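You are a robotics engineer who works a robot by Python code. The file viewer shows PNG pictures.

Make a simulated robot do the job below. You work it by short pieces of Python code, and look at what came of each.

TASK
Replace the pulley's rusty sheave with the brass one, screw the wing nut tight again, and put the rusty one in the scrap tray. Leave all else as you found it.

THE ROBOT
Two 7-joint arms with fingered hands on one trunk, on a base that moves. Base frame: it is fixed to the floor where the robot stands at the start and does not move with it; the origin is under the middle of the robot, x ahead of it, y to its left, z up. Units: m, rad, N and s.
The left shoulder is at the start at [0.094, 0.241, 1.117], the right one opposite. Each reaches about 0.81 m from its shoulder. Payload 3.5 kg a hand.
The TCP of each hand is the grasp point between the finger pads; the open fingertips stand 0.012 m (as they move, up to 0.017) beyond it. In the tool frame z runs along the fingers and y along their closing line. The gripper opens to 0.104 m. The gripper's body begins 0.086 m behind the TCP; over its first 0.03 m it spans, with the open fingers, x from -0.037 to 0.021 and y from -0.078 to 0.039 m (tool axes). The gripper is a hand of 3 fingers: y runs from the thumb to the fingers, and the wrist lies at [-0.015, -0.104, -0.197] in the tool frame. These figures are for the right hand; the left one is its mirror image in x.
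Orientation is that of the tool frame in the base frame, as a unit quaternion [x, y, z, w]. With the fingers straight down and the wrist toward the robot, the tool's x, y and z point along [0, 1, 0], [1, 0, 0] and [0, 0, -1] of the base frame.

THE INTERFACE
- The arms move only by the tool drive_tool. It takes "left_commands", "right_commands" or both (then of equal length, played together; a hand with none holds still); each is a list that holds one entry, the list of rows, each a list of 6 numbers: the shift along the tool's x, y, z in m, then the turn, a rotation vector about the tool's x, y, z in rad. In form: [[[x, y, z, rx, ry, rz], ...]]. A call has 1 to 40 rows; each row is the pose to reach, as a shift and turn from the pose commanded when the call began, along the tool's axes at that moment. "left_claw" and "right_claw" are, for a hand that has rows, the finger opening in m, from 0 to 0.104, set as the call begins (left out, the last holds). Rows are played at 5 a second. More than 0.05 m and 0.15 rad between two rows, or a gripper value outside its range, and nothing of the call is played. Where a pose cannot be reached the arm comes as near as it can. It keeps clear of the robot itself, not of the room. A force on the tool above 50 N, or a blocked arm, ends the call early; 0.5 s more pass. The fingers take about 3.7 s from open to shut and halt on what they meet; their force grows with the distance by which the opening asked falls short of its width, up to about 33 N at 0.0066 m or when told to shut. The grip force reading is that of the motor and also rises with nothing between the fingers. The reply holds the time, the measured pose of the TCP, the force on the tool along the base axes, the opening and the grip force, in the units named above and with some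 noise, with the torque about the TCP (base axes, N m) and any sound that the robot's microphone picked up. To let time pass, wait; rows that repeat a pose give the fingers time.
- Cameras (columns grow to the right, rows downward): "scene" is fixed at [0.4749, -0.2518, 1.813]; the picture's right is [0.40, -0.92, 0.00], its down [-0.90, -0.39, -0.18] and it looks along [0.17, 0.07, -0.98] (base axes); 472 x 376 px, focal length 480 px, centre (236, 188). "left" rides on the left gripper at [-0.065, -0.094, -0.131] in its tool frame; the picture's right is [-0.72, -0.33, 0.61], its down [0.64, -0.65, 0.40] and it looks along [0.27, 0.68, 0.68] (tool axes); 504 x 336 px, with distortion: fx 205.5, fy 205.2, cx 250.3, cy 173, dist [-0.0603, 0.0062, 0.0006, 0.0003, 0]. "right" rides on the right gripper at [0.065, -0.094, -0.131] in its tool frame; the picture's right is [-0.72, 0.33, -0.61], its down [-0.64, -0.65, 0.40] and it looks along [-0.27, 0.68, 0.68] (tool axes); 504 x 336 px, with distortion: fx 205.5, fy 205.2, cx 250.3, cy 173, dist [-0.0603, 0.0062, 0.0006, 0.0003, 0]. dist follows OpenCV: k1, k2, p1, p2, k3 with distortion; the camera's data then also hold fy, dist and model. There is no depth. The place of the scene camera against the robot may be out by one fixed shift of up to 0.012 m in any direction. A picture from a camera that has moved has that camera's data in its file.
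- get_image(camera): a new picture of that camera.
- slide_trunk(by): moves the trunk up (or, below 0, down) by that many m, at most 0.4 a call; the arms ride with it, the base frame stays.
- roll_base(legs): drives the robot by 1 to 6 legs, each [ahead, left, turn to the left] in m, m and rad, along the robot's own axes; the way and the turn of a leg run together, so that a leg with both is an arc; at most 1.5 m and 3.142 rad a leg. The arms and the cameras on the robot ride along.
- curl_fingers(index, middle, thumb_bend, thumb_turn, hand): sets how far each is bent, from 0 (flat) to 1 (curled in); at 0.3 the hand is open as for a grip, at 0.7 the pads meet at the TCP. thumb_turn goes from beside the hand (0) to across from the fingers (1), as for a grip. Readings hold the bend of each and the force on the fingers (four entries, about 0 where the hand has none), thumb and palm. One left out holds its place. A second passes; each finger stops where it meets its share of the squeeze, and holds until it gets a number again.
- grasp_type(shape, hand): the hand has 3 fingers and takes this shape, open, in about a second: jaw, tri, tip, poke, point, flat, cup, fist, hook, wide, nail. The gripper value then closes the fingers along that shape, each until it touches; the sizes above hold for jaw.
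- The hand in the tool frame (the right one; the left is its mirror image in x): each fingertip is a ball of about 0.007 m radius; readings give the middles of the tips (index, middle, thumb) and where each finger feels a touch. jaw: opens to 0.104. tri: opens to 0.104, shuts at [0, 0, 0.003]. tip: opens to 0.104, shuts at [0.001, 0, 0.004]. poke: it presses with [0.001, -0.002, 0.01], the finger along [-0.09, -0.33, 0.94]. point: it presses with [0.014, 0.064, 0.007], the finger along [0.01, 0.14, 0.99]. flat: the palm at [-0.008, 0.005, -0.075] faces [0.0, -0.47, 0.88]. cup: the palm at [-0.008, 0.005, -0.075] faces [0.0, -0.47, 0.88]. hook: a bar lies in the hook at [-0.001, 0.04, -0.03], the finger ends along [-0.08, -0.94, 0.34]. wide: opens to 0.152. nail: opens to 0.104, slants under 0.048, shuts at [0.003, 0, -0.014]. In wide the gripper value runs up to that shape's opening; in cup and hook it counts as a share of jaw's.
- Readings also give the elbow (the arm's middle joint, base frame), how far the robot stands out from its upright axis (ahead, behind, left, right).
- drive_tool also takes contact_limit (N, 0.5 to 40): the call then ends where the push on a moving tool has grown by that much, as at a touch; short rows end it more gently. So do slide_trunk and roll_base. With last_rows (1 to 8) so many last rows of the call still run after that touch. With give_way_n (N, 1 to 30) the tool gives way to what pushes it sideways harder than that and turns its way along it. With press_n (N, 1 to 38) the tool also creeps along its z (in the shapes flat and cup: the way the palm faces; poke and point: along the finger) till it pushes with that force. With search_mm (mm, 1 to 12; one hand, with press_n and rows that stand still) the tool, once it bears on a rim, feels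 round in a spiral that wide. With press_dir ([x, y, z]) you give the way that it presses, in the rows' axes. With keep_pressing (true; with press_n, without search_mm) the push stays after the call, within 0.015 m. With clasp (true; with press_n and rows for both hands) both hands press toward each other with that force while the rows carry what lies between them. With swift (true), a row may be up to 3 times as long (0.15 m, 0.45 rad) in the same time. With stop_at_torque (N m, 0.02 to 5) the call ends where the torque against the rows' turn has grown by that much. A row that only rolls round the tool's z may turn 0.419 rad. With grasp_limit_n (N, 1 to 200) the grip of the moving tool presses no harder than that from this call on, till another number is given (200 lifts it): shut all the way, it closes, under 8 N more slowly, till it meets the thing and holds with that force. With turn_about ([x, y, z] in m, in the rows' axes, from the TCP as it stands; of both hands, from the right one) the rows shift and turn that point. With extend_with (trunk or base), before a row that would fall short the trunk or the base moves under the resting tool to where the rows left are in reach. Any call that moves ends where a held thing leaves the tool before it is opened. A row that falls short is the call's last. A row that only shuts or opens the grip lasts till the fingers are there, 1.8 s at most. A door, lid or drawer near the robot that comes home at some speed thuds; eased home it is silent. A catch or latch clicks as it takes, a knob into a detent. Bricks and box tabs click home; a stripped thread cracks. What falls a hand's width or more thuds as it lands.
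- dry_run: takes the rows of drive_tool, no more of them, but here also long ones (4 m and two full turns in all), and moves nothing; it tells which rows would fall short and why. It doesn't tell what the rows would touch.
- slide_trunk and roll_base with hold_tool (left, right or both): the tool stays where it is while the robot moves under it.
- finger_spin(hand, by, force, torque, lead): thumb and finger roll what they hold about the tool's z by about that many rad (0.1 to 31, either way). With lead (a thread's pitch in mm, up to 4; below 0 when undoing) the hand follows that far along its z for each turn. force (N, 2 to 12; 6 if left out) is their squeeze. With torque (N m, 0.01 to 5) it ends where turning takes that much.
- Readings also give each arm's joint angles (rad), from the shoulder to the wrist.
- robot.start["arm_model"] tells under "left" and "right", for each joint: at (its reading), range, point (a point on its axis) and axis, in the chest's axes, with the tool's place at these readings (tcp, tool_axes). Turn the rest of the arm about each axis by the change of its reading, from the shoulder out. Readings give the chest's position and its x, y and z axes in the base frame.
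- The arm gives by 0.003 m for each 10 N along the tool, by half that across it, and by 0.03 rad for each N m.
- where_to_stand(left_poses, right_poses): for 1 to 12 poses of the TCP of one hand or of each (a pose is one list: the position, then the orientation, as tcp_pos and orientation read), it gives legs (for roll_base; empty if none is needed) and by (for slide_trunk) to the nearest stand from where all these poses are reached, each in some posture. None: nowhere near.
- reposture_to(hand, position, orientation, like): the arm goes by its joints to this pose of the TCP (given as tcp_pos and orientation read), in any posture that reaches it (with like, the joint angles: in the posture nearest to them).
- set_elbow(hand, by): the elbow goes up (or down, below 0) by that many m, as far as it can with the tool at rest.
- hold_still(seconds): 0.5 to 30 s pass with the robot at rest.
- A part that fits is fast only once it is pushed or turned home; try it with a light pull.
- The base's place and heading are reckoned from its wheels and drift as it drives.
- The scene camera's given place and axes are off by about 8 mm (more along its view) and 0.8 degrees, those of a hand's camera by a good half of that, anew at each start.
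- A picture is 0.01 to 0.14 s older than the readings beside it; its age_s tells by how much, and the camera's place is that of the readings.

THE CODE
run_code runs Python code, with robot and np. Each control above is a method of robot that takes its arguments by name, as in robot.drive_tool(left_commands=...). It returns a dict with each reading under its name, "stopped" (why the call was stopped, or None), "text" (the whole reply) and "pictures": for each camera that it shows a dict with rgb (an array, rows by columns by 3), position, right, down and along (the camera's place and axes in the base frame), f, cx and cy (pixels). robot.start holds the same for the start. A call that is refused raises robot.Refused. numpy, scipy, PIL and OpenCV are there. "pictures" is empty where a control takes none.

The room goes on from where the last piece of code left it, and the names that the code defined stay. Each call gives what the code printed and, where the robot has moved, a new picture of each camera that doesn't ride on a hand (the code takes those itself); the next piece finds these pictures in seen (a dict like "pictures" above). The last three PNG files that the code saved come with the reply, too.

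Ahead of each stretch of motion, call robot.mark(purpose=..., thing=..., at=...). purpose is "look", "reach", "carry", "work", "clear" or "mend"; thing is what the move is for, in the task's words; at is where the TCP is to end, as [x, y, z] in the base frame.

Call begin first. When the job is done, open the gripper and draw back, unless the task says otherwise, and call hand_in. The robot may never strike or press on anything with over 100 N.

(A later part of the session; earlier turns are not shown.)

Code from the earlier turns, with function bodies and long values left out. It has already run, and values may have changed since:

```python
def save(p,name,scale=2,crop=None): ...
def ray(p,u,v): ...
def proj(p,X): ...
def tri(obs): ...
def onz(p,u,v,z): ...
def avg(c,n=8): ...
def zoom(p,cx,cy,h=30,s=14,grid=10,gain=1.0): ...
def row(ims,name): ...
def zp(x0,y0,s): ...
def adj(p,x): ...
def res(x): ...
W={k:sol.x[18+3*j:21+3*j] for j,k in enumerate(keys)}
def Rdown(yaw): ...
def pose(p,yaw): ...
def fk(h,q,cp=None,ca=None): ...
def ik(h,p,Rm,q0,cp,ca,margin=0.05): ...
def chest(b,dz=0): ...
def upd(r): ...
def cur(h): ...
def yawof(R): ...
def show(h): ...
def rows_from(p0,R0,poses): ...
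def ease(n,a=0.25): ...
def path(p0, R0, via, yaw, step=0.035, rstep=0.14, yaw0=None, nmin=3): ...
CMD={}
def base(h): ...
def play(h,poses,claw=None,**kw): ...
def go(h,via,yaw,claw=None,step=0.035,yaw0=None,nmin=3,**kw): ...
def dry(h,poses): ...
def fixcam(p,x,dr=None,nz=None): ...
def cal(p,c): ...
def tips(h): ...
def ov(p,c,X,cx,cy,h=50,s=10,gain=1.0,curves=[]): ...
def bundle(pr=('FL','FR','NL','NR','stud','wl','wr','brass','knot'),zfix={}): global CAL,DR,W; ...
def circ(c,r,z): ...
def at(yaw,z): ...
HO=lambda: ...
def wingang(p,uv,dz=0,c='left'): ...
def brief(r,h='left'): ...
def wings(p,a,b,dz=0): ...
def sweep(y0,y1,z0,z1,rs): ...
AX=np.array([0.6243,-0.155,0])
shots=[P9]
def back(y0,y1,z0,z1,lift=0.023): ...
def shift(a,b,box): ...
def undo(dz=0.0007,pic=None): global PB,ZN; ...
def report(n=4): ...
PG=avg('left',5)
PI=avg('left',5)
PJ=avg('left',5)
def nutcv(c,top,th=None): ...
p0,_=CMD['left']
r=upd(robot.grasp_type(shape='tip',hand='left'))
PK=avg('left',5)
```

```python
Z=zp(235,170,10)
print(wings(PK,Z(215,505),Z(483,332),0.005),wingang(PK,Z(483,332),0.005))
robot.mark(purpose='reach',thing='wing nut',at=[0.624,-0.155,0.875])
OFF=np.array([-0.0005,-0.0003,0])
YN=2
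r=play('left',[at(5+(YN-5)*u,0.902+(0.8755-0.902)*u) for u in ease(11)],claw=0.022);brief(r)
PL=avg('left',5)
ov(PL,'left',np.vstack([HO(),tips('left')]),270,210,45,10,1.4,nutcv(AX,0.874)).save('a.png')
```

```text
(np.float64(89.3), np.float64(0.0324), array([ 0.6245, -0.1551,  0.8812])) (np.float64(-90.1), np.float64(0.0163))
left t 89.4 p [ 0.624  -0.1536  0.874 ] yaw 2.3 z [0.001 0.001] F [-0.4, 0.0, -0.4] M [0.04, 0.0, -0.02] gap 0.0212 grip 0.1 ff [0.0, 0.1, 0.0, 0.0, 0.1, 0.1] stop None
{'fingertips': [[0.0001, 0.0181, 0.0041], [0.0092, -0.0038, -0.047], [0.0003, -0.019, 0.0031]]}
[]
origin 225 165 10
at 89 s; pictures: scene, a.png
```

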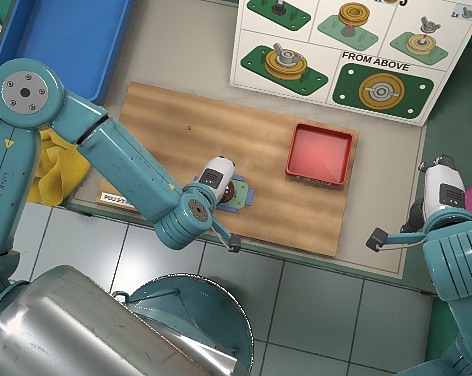

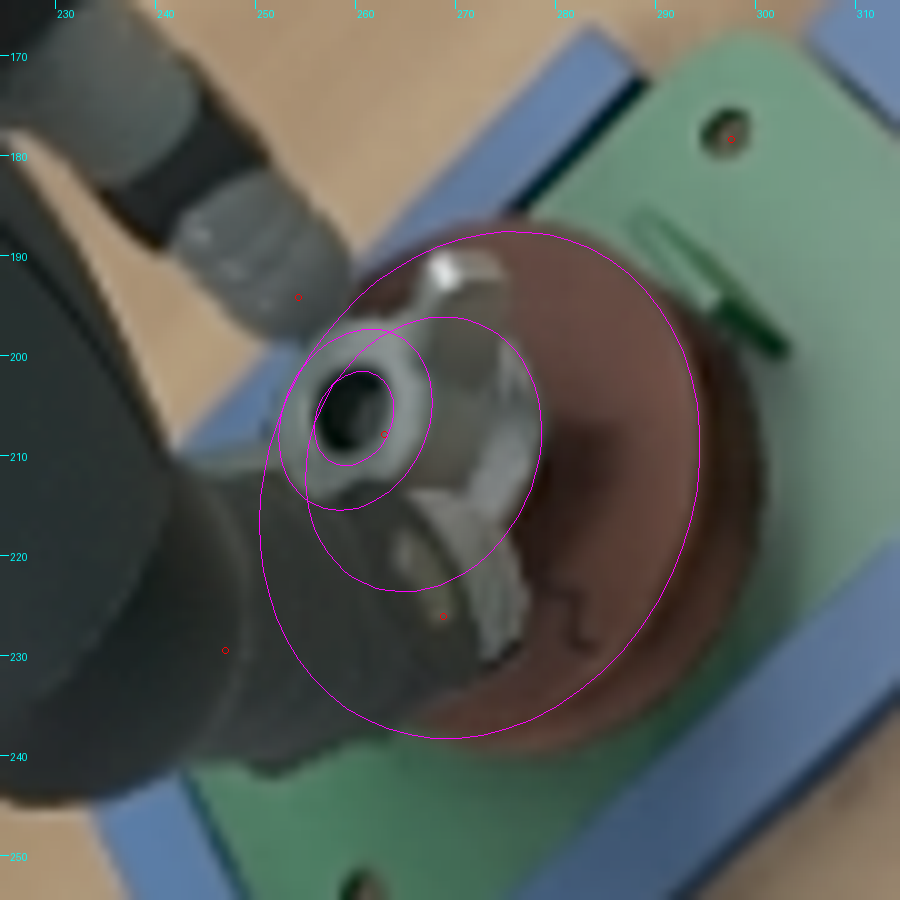

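```python
CMD['left']=(np.array([0.6241,-0.1539,0.8742]),Rdown(2))
OFF=np.array([0.0002,-0.0003,0])
r=play('left',[at(1,0.8748)]*4,claw=0.0,grasp_limit_n=5);brief(r)
PM=avg('left',5)
ov(PM,'left',np.vstack([HO(),tips('left')]),270,210,45,10,1.4,nutcv(AX,0.874)).save('a.png')
```

```text
left t 90.6 p [ 0.6241 -0.1547  0.8759] yaw 1.0 z [0. 0.] F [0.1, 0.3, -0.7] M [0.01, -0.03, 0.04] gap 0.0151 grip 4.3 ff [3.9, 0.0, 0.1, 0.0, 3.8, 0.0] stop None
{'mean force': [0.13, -0.87, -0.01], 'fingertips': [[-0.0006, 0.012, 0.0042], [0.0084, -0.004, -0.0522], [0.0004, -0.0154, 0.003]], 'touch': [[-0.0008, 0.0065, 0.0044], None, [0.0009, -0.0101, 0.0028]]}
[]
origin 225 165 10
at 91 s; pictures: scene, a.png
```

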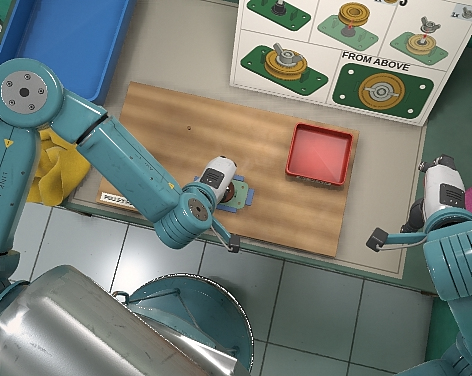

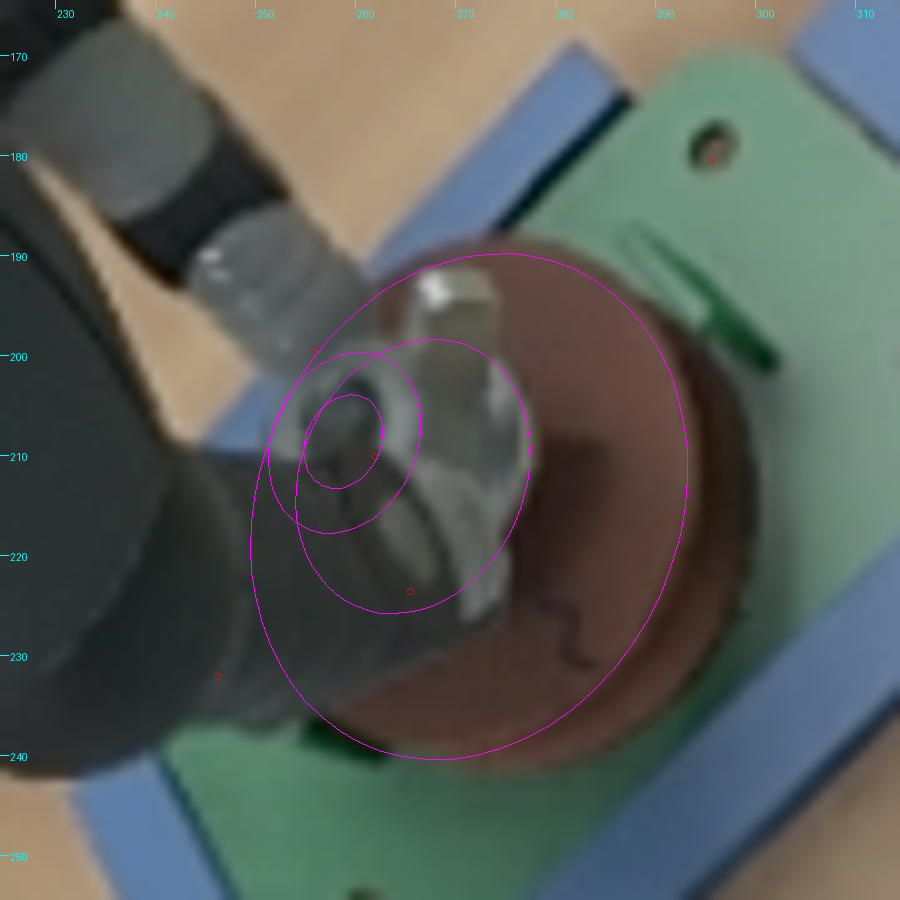

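```python
OFF=np.array([0.0,-0.0016,0]);p0,R0=CMD['left'];AX0=AX.copy();AX=(p0+R0.apply(OFF))*[1,1,0];print(AX)
robot.mark(purpose='carry',thing='wing nut',at=[0.624,-0.155,0.90])
r=play('left',[at(y,z) for y,z in [(4,0.8752),(9,0.876),(14,0.877),(17,0.878)]]);brief(r)
PN=avg('left',5)
row([zoom(PN,278,210,45,9,gain=1.4),ov(PN,'left',np.vstack([HO(),tips('left')]),278,210,45,9,1.4,nutcv(AX0,0.877))],'a.png')
```

```text
[ 0.62300369 -0.15522266  0.        ]
left t 92.0 p [ 0.6236 -0.1543  0.8788] yaw 17.0 z [ 0.004 -0.001] F [1.2, -0.4, 1.0] M [0.01, 0.01, 0.0] gap 0.0135 grip 2.8 ff [2.4, 0.0, 0.0, 0.0, 1.1, 0.0] stop None
{'fingertips': [[-0.0006, 0.012, 0.0042], [0.0081, -0.0028, -0.0564], [-0.0007, -0.0132, 0.0022]], 'touch': [[-0.0014, 0.0069, 0.0069], None, [0.0, -0.0081, 0.0071]]}
[]
origin 233 165 9
at 92 s; pictures: scene, a.png
```

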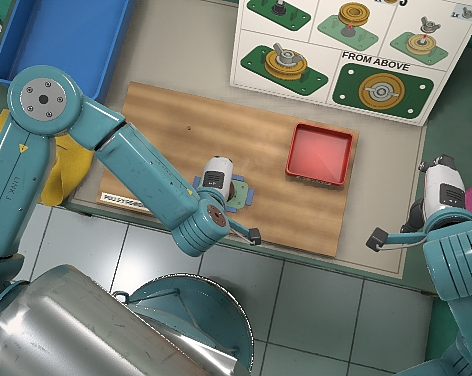

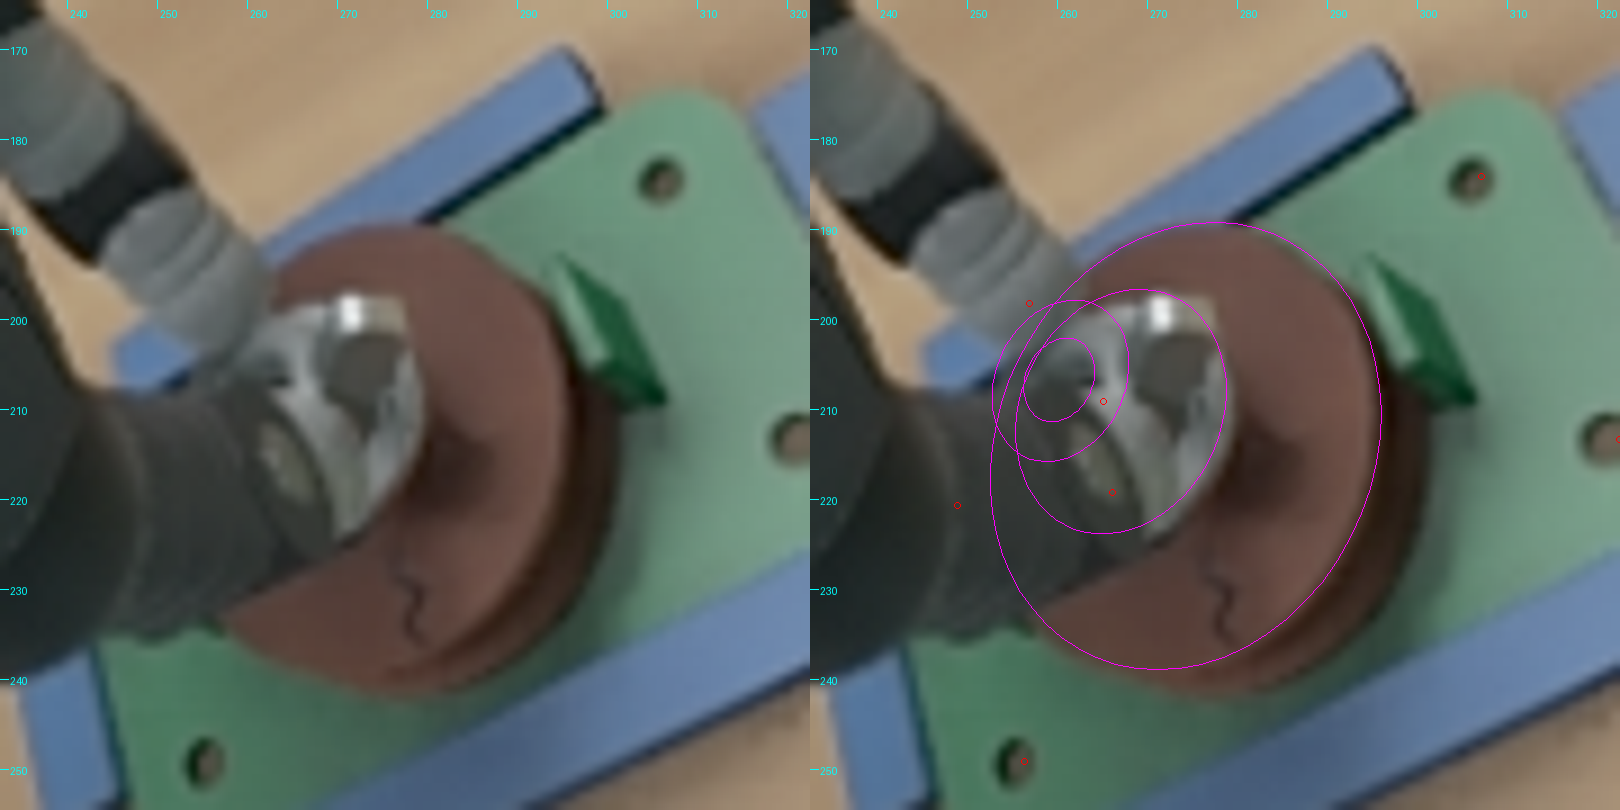

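```python
print(wingang(PN,zp(233,165,9)(350,314),0.005))
AX=AX0.copy();OFF=np.array([0.0,-0.0005,0])
robot.mark(purpose='work',thing='wing nut',at=[0.624,-0.155,0.875])
pz=[at(16,0.879),at(10,0.886),at(2,0.894),at(-6,0.898)]+[at(y,0.898) for y in [-22,-43,-64,-85,-105,-120]]+[at(-128,0.891),at(-133,0.881),at(-133,0.875)]
r=play('left',pz,claw=0.019);brief(r)
PB=avg('left',5)
if max(r['left_finger forces'])<1:
    r=play('left',sweep(-133,-60,0.8748,0.8748,0.28));brief(r)
PO=avg('left',5)
row([ov(p,'left',HO(),278,210,45,9,1.4,nutcv(AX0,0.874)) for p in (PB,PO)],'a.png')
```

```text
(np.float64(-90.5), np.float64(0.0148))
left t 95.3 p [ 0.6241 -0.1553  0.8764] yaw -132.9 z [-0.001 -0.002] F [0.9, -0.3, -0.2] M [0.0, 0.01, -0.01] gap 0.018 grip 0.0 ff [0.0, 0.0, 0.0, 0.1, 0.1, 0.0] stop None
{'fingertips': [[-0.0005, 0.017, 0.0041], [0.0081, -0.0026, -0.0474], [-0.0006, -0.0166, 0.0024]]}
[]
left t 96.9 p [ 0.6256 -0.1546  0.8758] yaw -60.1 z [-0.001 -0.004] F [1.9, 4.2, 0.1] M [-0.03, -0.01, -0.04] gap 0.0209 grip 5.1 ff [3.4, 0.1, 0.1, 0.0, 6.0, 0.1] stop None
{'fingertips': [[0.0002, 0.0135, 0.0026], [0.0087, -0.0033, -0.0491], [0.0019, -0.0187, 0.0034]], 'touch': [[-0.0027, 0.0097, 0.0051], None, [-0.0008, -0.0192, -0.0057]]}
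[]
origin 233 165 9
origin 233 165 9
at 97 s; pictures: scene, a.png
```

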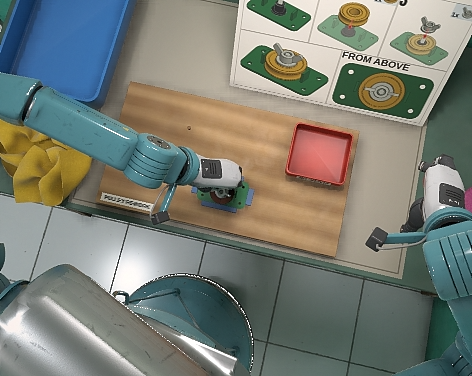

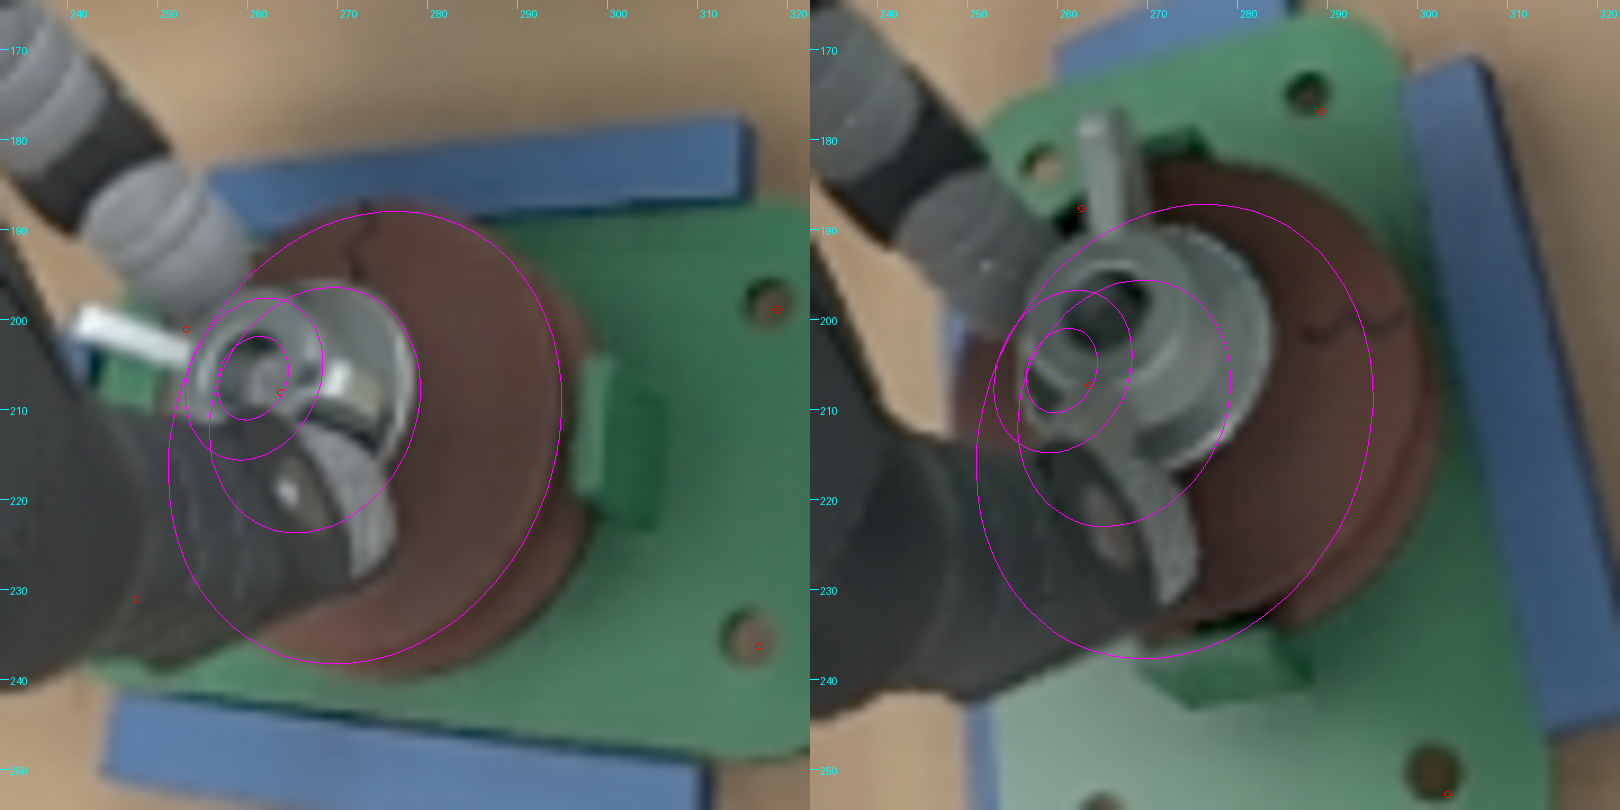

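```python
Z=zp(233,165,9);q=cal(PO,'left')
a=onz(q,*Z(288,125),0.884);b=onz(q,*Z(293,308),0.877);print(a,b,np.degrees(np.arctan2(*(a-b)[[1,0]])))
robot.mark(purpose='mend',thing='pulley',at=[0.639,-0.153,0.876])
p0,R0=CMD['left']
r=play('left',[(p0+np.array([0.014,0.002,0.001])*u,Rdown(-60-18*u)) for u in ease(6)],claw=0.025);brief(r)
PP=avg('left',5)
row([zoom(PP,278,210,55,7,gain=1.4),ov(PP,'left',HO(),278,210,55,7,1.4,nutcv(AX0,0.874))],'a.png')
```

```text
[ 0.61427398 -0.17530575  0.884     ] [ 0.61758206 -0.15942341  0.877     ] -101.7657301152209
left t 98.7 p [ 0.6386 -0.1532  0.8766] yaw -77.8 z [-0.002 -0.002] F [-0.2, -0.2, 0.2] M [-0.01, 0.0, -0.02] gap 0.0266 grip 0.1 ff [0.1, 0.1, 0.1, 0.0, 0.0, 0.0] stop None
{'fingertips': [[-0.0005, 0.0159, 0.0023], [0.0086, -0.003, -0.0482], [0.0004, -0.0195, 0.0025]]}
[]
origin 223 155 7
at 99 s; pictures: scene, a.png
```

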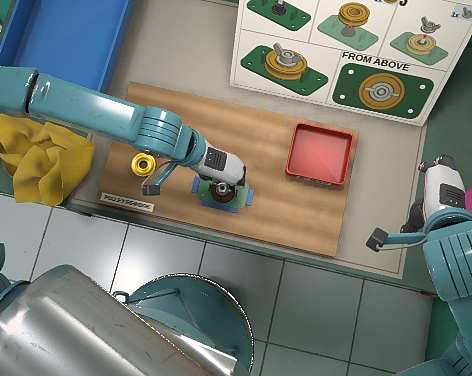

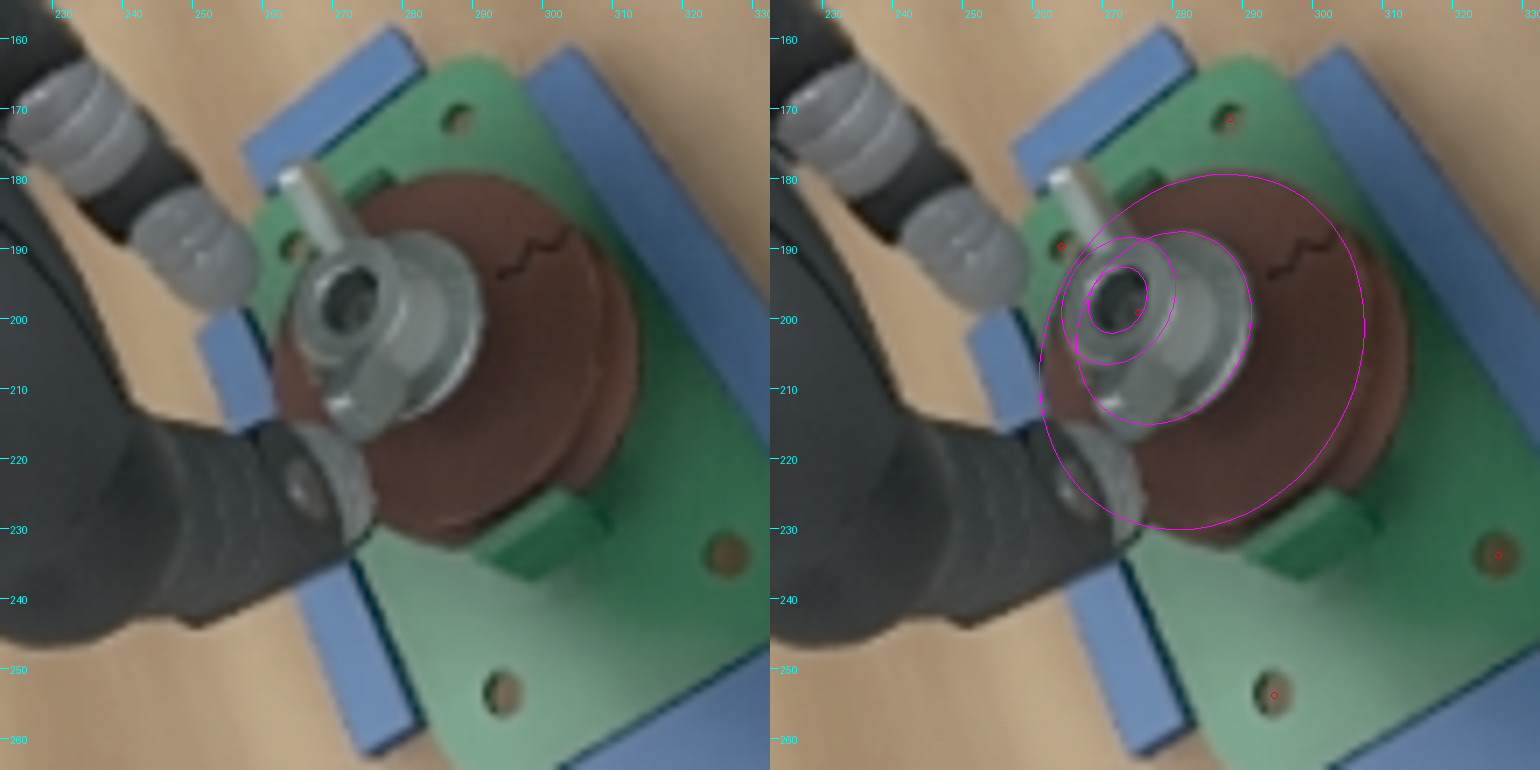

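```python
Z=zp(223,155,7)
print('PP',wings(PP,Z(338,405),Z(290,180),0.005))
Z=zp(233,165,9)
print('PB',wings(PB,Z(338,378),Z(88,322),0.005))
for n,p,uv in [('s0',shots[0],zp(230,177,11)(380,342)),('s8',shots[8],zp(230,177,11)(391,321)),('PG',PG,zp(230,177,11)(406,240)),('PI',PI,zp(233,165,9)(258,405))]:
    dz=0.0006 if n=='s0' else 0.005
    q=cal(p,'left');print(n,wingang(p,uv,dz))
row([zoom(p,272,205,28,14,gain=1.5) for p in (PP,PK)],'a.png')
row([zoom(p,265,208,25,10,gain=1.5) for p in (shots[7],shots[8],PI)],'b.png')
```

```text
PP (np.float64(87.4), np.float64(0.0316), array([ 0.6248, -0.1544,  0.8812]))
PB (np.float64(88.6), np.float64(0.0325), array([ 0.6236, -0.1558,  0.8812]))
s0 (np.float64(-81.0), np.float64(0.0152))
s8 (np.float64(-82.7), np.float64(0.0151))
PG (np.float64(-93.4), np.float64(0.0165))
PI (np.float64(-85.8), np.float64(0.0101))
at 99 s; pictures: a.png, b.png
```

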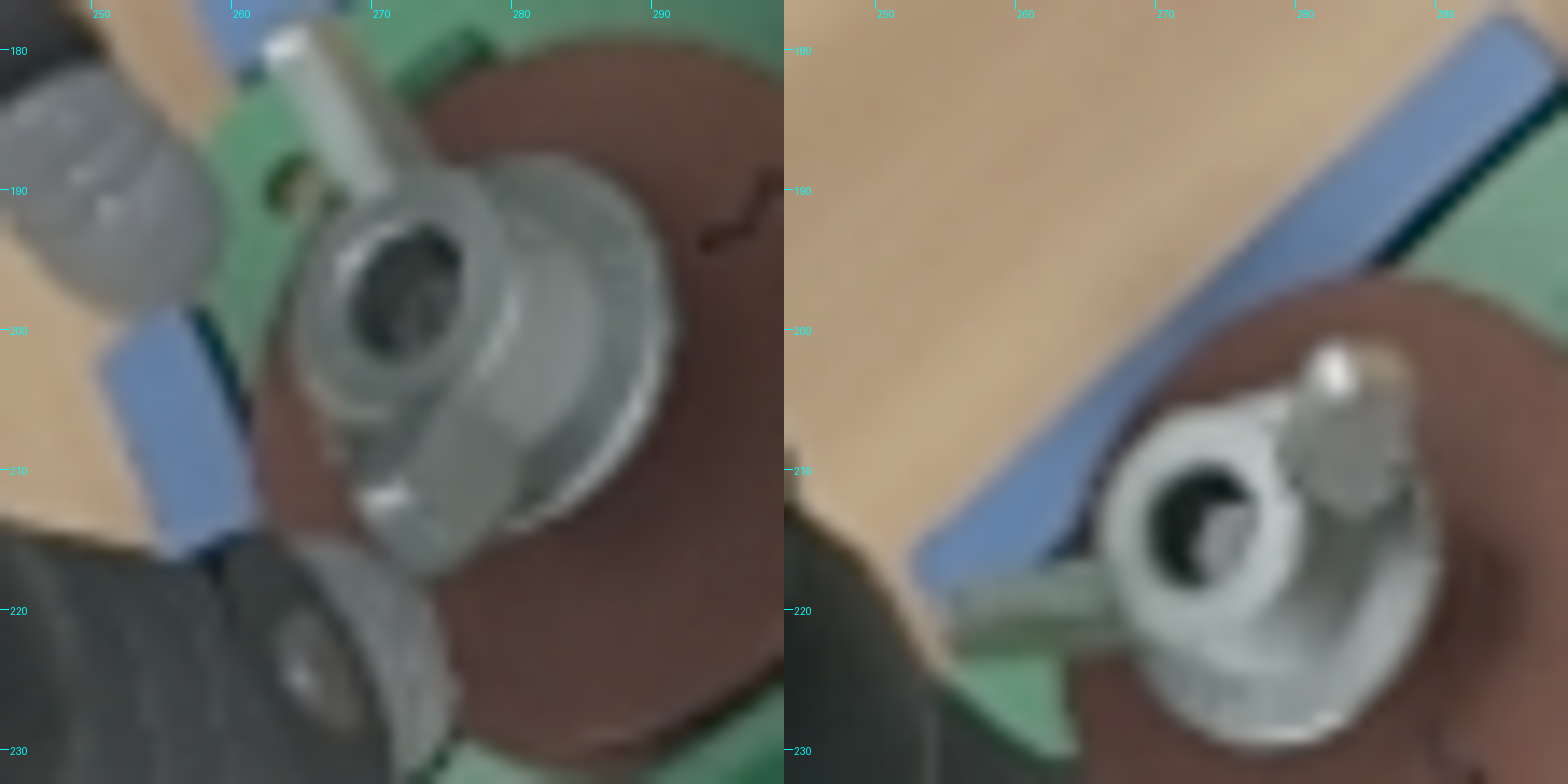

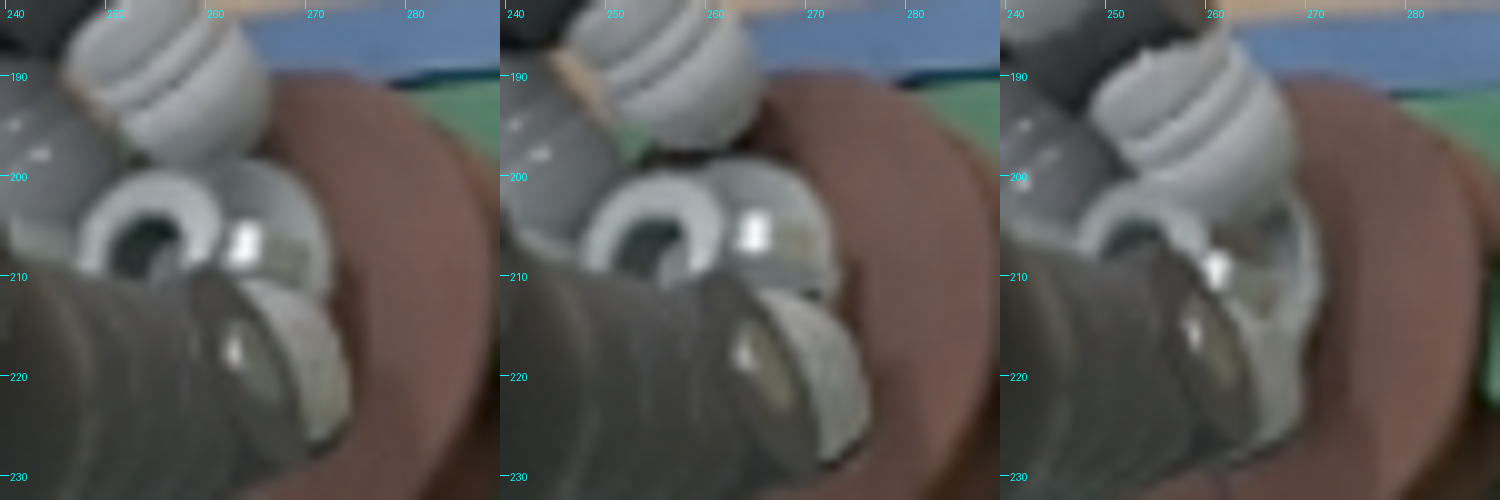

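```python
robot.mark(purpose='mend',thing='wing nut',at=[0.624,-0.158,0.876])
OFF=np.array([-0.003,0,0]);p0,_=CMD['left']
r=go('left',[p0+[0.003,0,0.024]],-84,step=0.012)
r=go('left',[at(-172,0.902)[0]],-172)
r=upd(robot.grasp_type(shape='jaw',hand='left'))
r=upd(robot.curl_fingers(hand='left',index=0.58,middle=0.62,thumb_bend=0.61,thumb_turn=0.86));show('left');brief(r);print(r['left_bend'])
PQ=avg('left',5)
ov(PQ,'left',np.vstack([HO(),tips('left')]),275,212,50,9,1.4,nutcv(AX0,0.874)).save('a.png')
```

```text
left t 99.8 p [ 0.6411 -0.1538  0.9013] yaw -83.7 z [-0.002 -0.004] F [1.1, -0.2, -0.1] M [0.0, 0.01, -0.04] gap 0.0233 grip 0.0 ff [0.0, 0.0, 0.0, 0.1, 0.0, 0.0] stop None
left t 103.3 p [ 0.6249 -0.1579  0.9023] yaw -172.1 z [-0.004  0.001] F [0.2, -0.6, -0.1] M [0.01, 0.01, 0.03] gap 0.0233 grip 0.1 ff [0.1, 0.0, 0.0, 0.0, 0.0, 0.0] stop None
left t 105.6 p [ 0.625  -0.1579  0.9022] yaw -172.0 z [-0.003 -0.   ] F [-0.4, 0.2, -0.1] M [-0.05, -0.03, 0.02] gap 0.063 grip 0.0 ff [0.1, 0.0, 0.1, 0.0, 0.0, 0.0] stop None
{'mean force': [0.04, 0.01, -0.14], 'fingertips': [[-0.0064, 0.0436, 0.0056], [0.0119, 0.0442, 0.0039], [-0.0111, -0.0339, 0.0052]]}
[]
[0.39, 0.41, 0.4, 0.94]
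origin 225 162 9
at 106 s; pictures: scene, a.png
```

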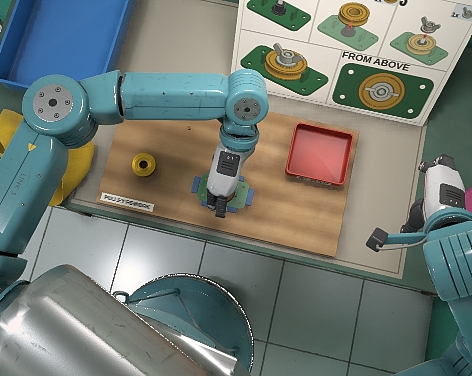

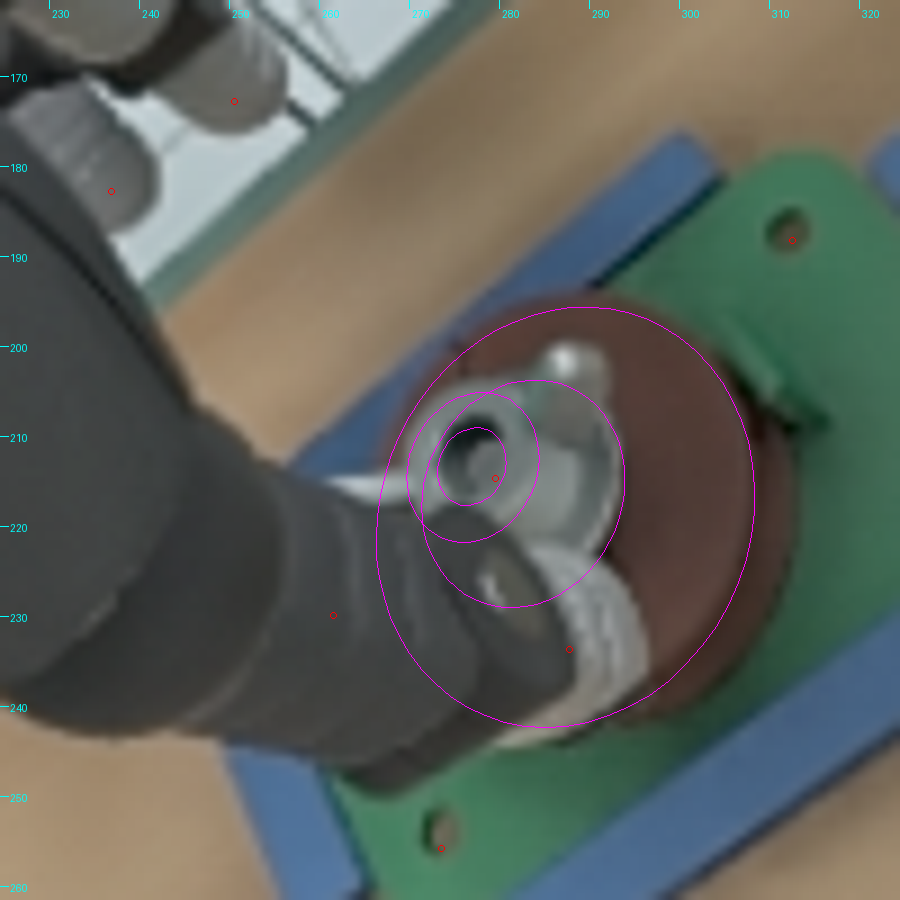

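```python
OFF=np.array([-0.001,0,0])
p0,_=CMD['left'];p1,R1=at(-172,0.876)
r=play('left',[(p0+(p1-p0)*u,R1) for u in ease(6)],contact_limit=5,grasp_limit_n=14);brief(r);print(r['left_bend'])
PQ=avg('left',5)
ov(PQ,'left',np.vstack([HO(),tips('left')]),275,212,50,9,1.4,nutcv(AX0,0.874)).save('a.png')
```

```text
left t 107.4 p [ 0.6249 -0.1562  0.8758] yaw -172.0 z [-0.003 -0.   ] F [0.1, 0.1, -0.5] M [0.01, -0.01, 0.0] gap 0.0346 grip 0.0 ff [0.0, 0.1, 0.1, 0.0, 0.0, 0.0] stop None
{'fingertips': [[-0.0057, 0.0257, 0.005], [0.0109, 0.0177, 0.0041], [-0.0179, -0.0225, 0.0036]]}
[]
[0.54, 0.62, 0.61, 0.9]
origin 225 162 9
at 107 s; pictures: scene, a.png
```

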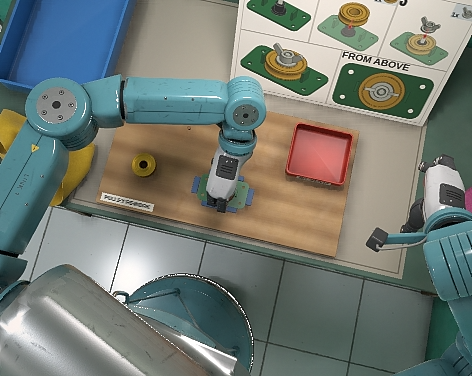

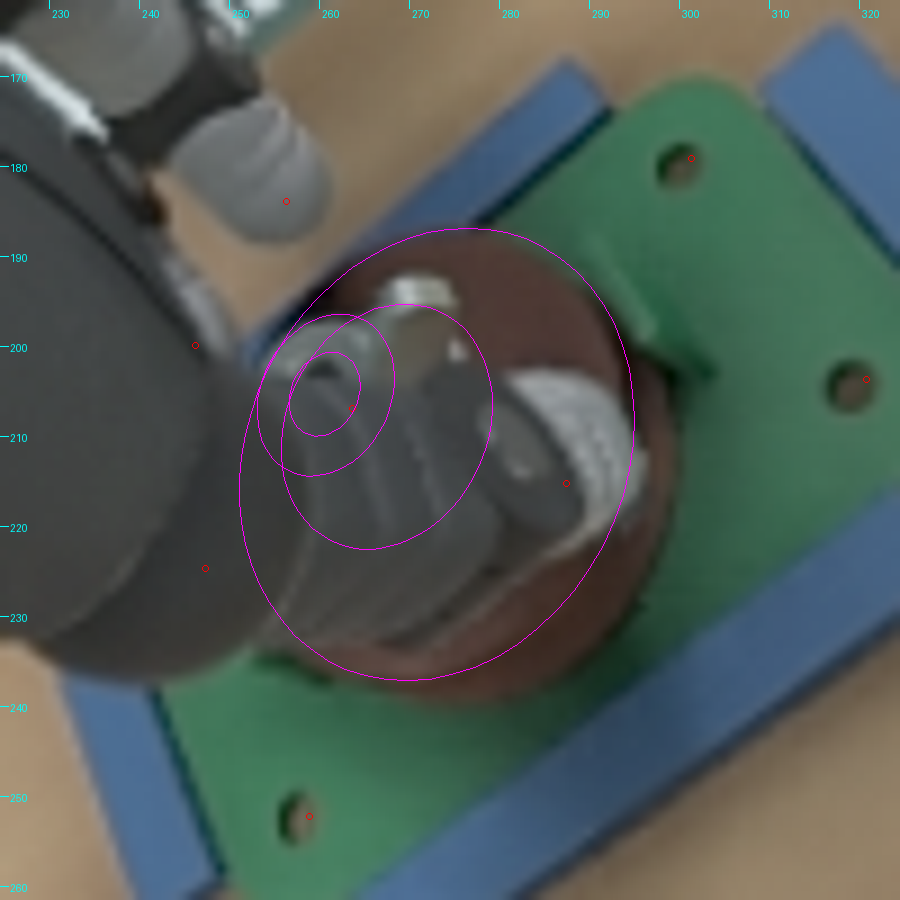

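```python
robot.mark(purpose='work',thing='wing nut',at=[0.625,-0.156,0.876])
r=upd(robot.curl_fingers(hand='left',middle=0.72,thumb_bend=0.75,thumb_turn=0.89));show('left');brief(r);print(r['left_bend'])
PR=avg('left',5)
ov(PR,'left',np.vstack([HO(),tips('left')]),275,212,50,9,1.4,nutcv(AX0,0.874)).save('a.png')
```

```text
left t 108.7 p [ 0.625  -0.1562  0.8777] yaw -172.3 z [-0.004 -0.002] F [3.7, 1.5, 1.9] M [0.05, 0.0, -0.24] gap 0.0173 grip 9.7 ff [0.0, 8.1, 0.0, 0.1, 11.6, 0.0] stop None
{'mean force': [1.93, 0.12, 0.71], 'fingertips': [[-0.0067, 0.0244, 0.0038], [0.0115, 0.0102, 0.0033], [-0.0136, -0.0063, 0.0037]], 'touch': [None, [0.012, 0.0062, 0.0032], [-0.0144, -0.0018, 0.0031]]}
[]
[0.57, 0.68, 0.72, 0.95]
origin 225 162 9
at 109 s; pictures: scene, a.png
```

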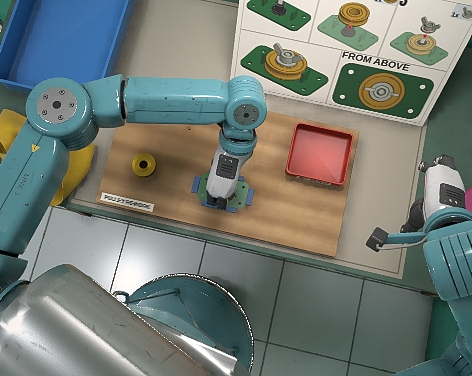

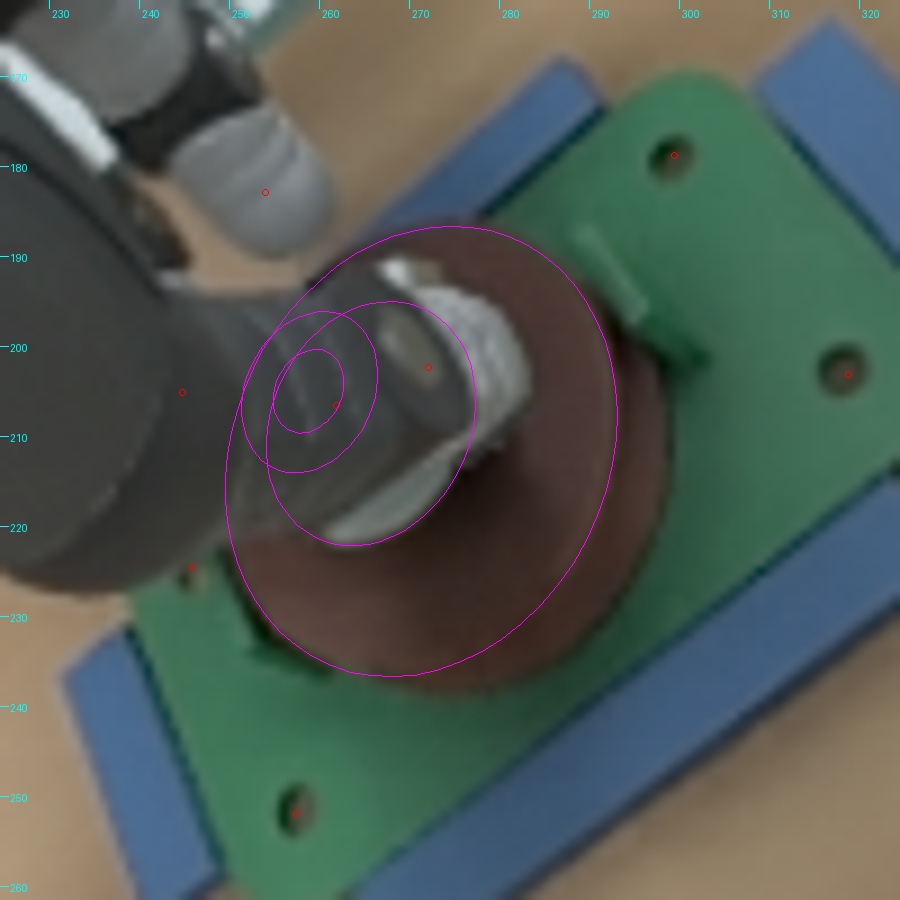

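```python
OFF=np.array([-0.001,0.0008,0])
r=play('left',[at(y,0.8757) for y in [-170,-167,-164,-161,-158,-155]],grasp_limit_n=20,stop_at_torque=0.3);brief(r);print(r['left_bend'])
PS=avg('left',5)
ov(PS,'left',np.vstack([HO(),tips('left')]),275,212,50,9,1.4,nutcv(AX0,0.874)).save('a.png')
```

```text
left t 110.7 p [ 0.626  -0.1543  0.8802] yaw -159.0 z [ 0.001 -0.003] F [2.5, -0.7, 0.5] M [-0.1, 0.06, -0.52] gap 0.0173 grip 16.3 ff [0.0, 15.3, 0.0, 0.0, 18.0, 0.1] stop stopped in row 6 (left hand): the torque grew by the amount asked; the commanded pose is now the measured one
{'fingertips': [[-0.0067, 0.0244, 0.0038], [0.0109, 0.016, 0.0046], [-0.0139, -0.007, 0.0022]], 'touch': [None, [0.0129, 0.0125, 0.0062], [-0.0155, -0.0027, 0.0021]]}
['stopped in row 6 (left hand): the torque grew by the amount asked; the commanded pose is now the measured one']
[0.57, 0.63, 0.67, 0.95]
origin 225 162 9
at 111 s; pictures: scene, a.png
```

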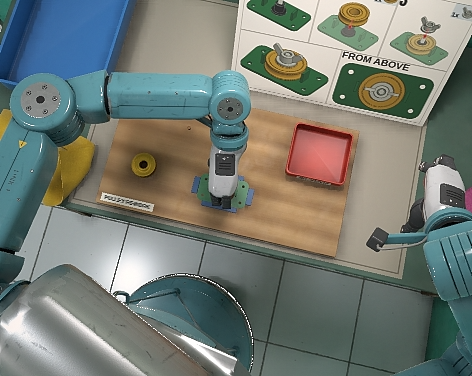

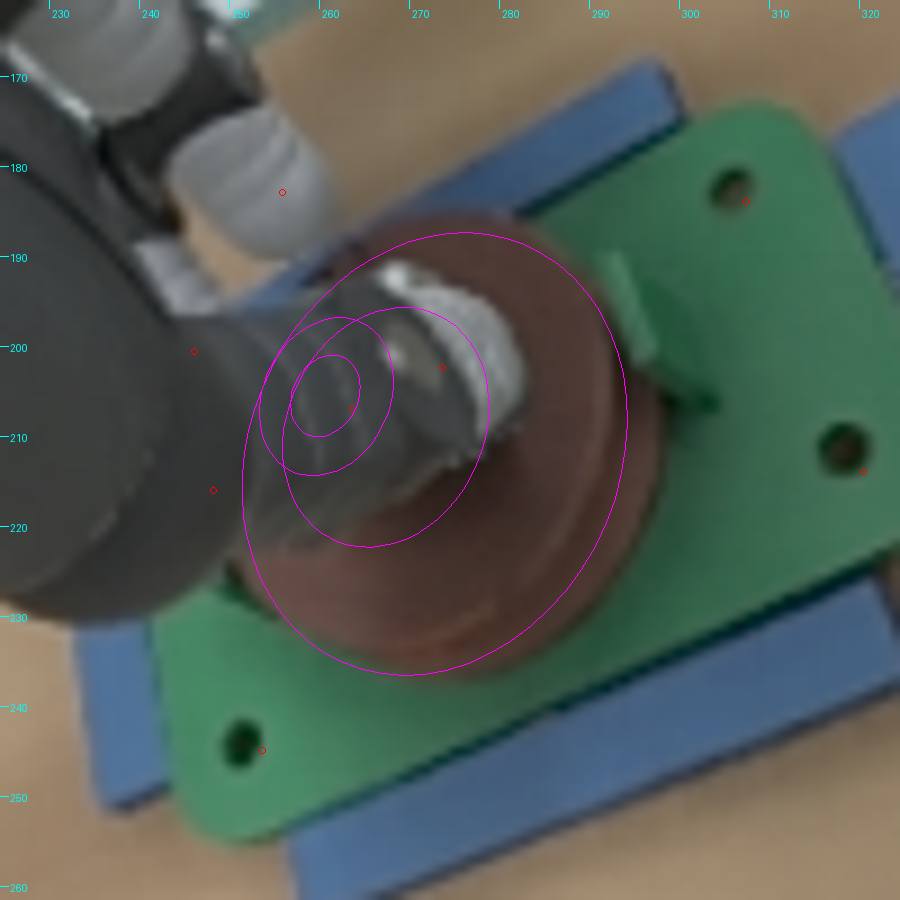

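```python
def wang(p,c,w,dz=0.005):
    q=cal(p,'left');d=onz(q,*w,W['wl'][2]+dz)-onz(q,*c,W['stud'][2]+dz);return np.degrees(np.arctan2(d[1],d[0])).round(1),np.linalg.norm(d[:2]).round(4)
Z=zp(240,183,10);print('s7',wang(shots[7],Z(150,257),Z(245,243)),'s8',wang(shots[8],Z(154.5,258),Z(254,232)))
Z=zp(230,165,9);print('PJ',wang(PJ,Z(235,395),Z(331,356)))
robot.mark(purpose='mend',thing='wing nut',at=[0.625,-0.156,0.876])
OFF=np.array([-0.001,0,0]);CMD['left']=None
r=play('left',[at(y,z) for y,z in [(-163,0.878),(-169,0.8765),(-174,0.876),(-176,0.876)]],claw=0.026);brief(r)
PT=avg('left',5)
ov(PT,'left',np.vstack([HO(),tips('left')]),275,212,50,9,1.4,nutcv(AX0,0.874)).save('a.png')
```

```text
s7 (np.float64(-85.8), np.float64(0.0155)) s8 (np.float64(-81.8), np.float64(0.0157))
PJ (np.float64(-92.1), np.float64(0.0161))
left t 112.0 p [ 0.6245 -0.1561  0.8758] yaw -174.8 z [-0.001  0.001] F [-0.1, 0.1, -0.1] M [0.01, 0.01, 0.02] gap 0.0279 grip 0.1 ff [0.0, 0.0, 0.0, 0.1, 0.0, 0.0] stop None
{'fingertips': [[-0.0067, 0.0244, 0.0038], [0.011, 0.0204, 0.004], [-0.006, -0.0176, 0.0034]]}
[]
origin 225 162 9
at 112 s; pictures: scene, a.png
```

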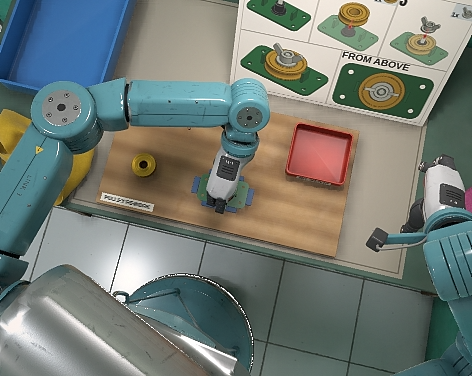

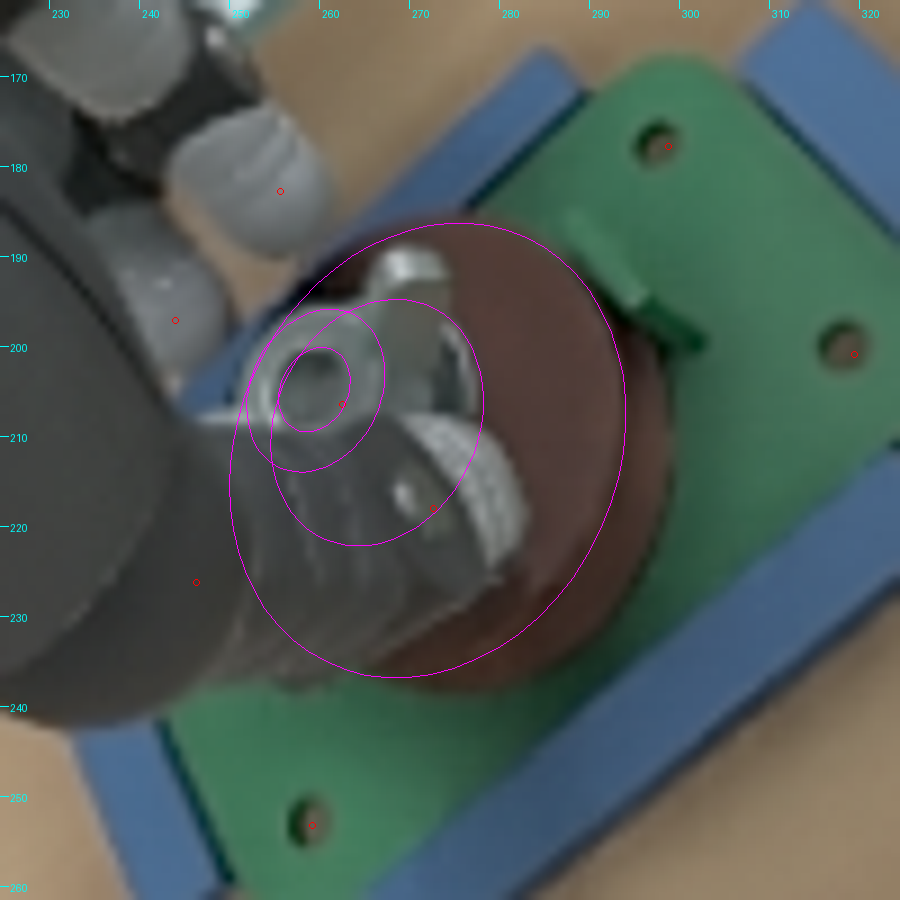

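```python
OFF=np.array([-0.003,0,0])
robot.mark(purpose='mend',thing='wing nut',at=[0.626,-0.155,0.875])
r=play('left',back(-176,-25,0.876,0.8745,lift=0.024),claw=0.018);brief(r)
if max(r['left_finger forces'])<1:
    r=play('left',[at(y,0.8745) for y in np.arange(-30,-91,-7.5)],stop_at_torque=0.15);brief(r)
PU=avg('left',5)
ov(PU,'left',np.vstack([HO(),tips('left')]),275,212,50,9,1.4,nutcv(AX0,0.874)).save('a.png')
```

```text
left t 115.4 p [ 0.6271 -0.151   0.8731] yaw -23.7 z [0.006 0.006] F [-0.1, 0.9, 0.0] M [0.0, 0.01, -0.02] gap 0.0169 grip 0.1 ff [0.0, 0.0, 0.1, 0.0, 0.1, 0.1] stop None
{'fingertips': [[-0.0057, 0.0156, 0.0034], [0.0109, 0.0165, 0.0038], [0.0003, -0.0175, 0.0029]]}
[]
left t 117.7 p [ 0.6283 -0.1554  0.8733] yaw -88.5 z [-0.002  0.006] F [0.3, 1.8, -0.4] M [0.03, -0.01, 0.05] gap 0.0192 grip 4.1 ff [2.5, 0.0, 0.0, 0.0, 4.0, 0.0] stop None
{'fingertips': [[-0.0061, 0.0141, 0.0024], [0.01, 0.0141, 0.0031], [-0.001, -0.0147, 0.0024]], 'touch': [[-0.0066, 0.0102, 0.0033], None, [0.001, -0.0098, 0.0026]]}
[]
origin 225 162 9
at 118 s; pictures: scene, a.png
```

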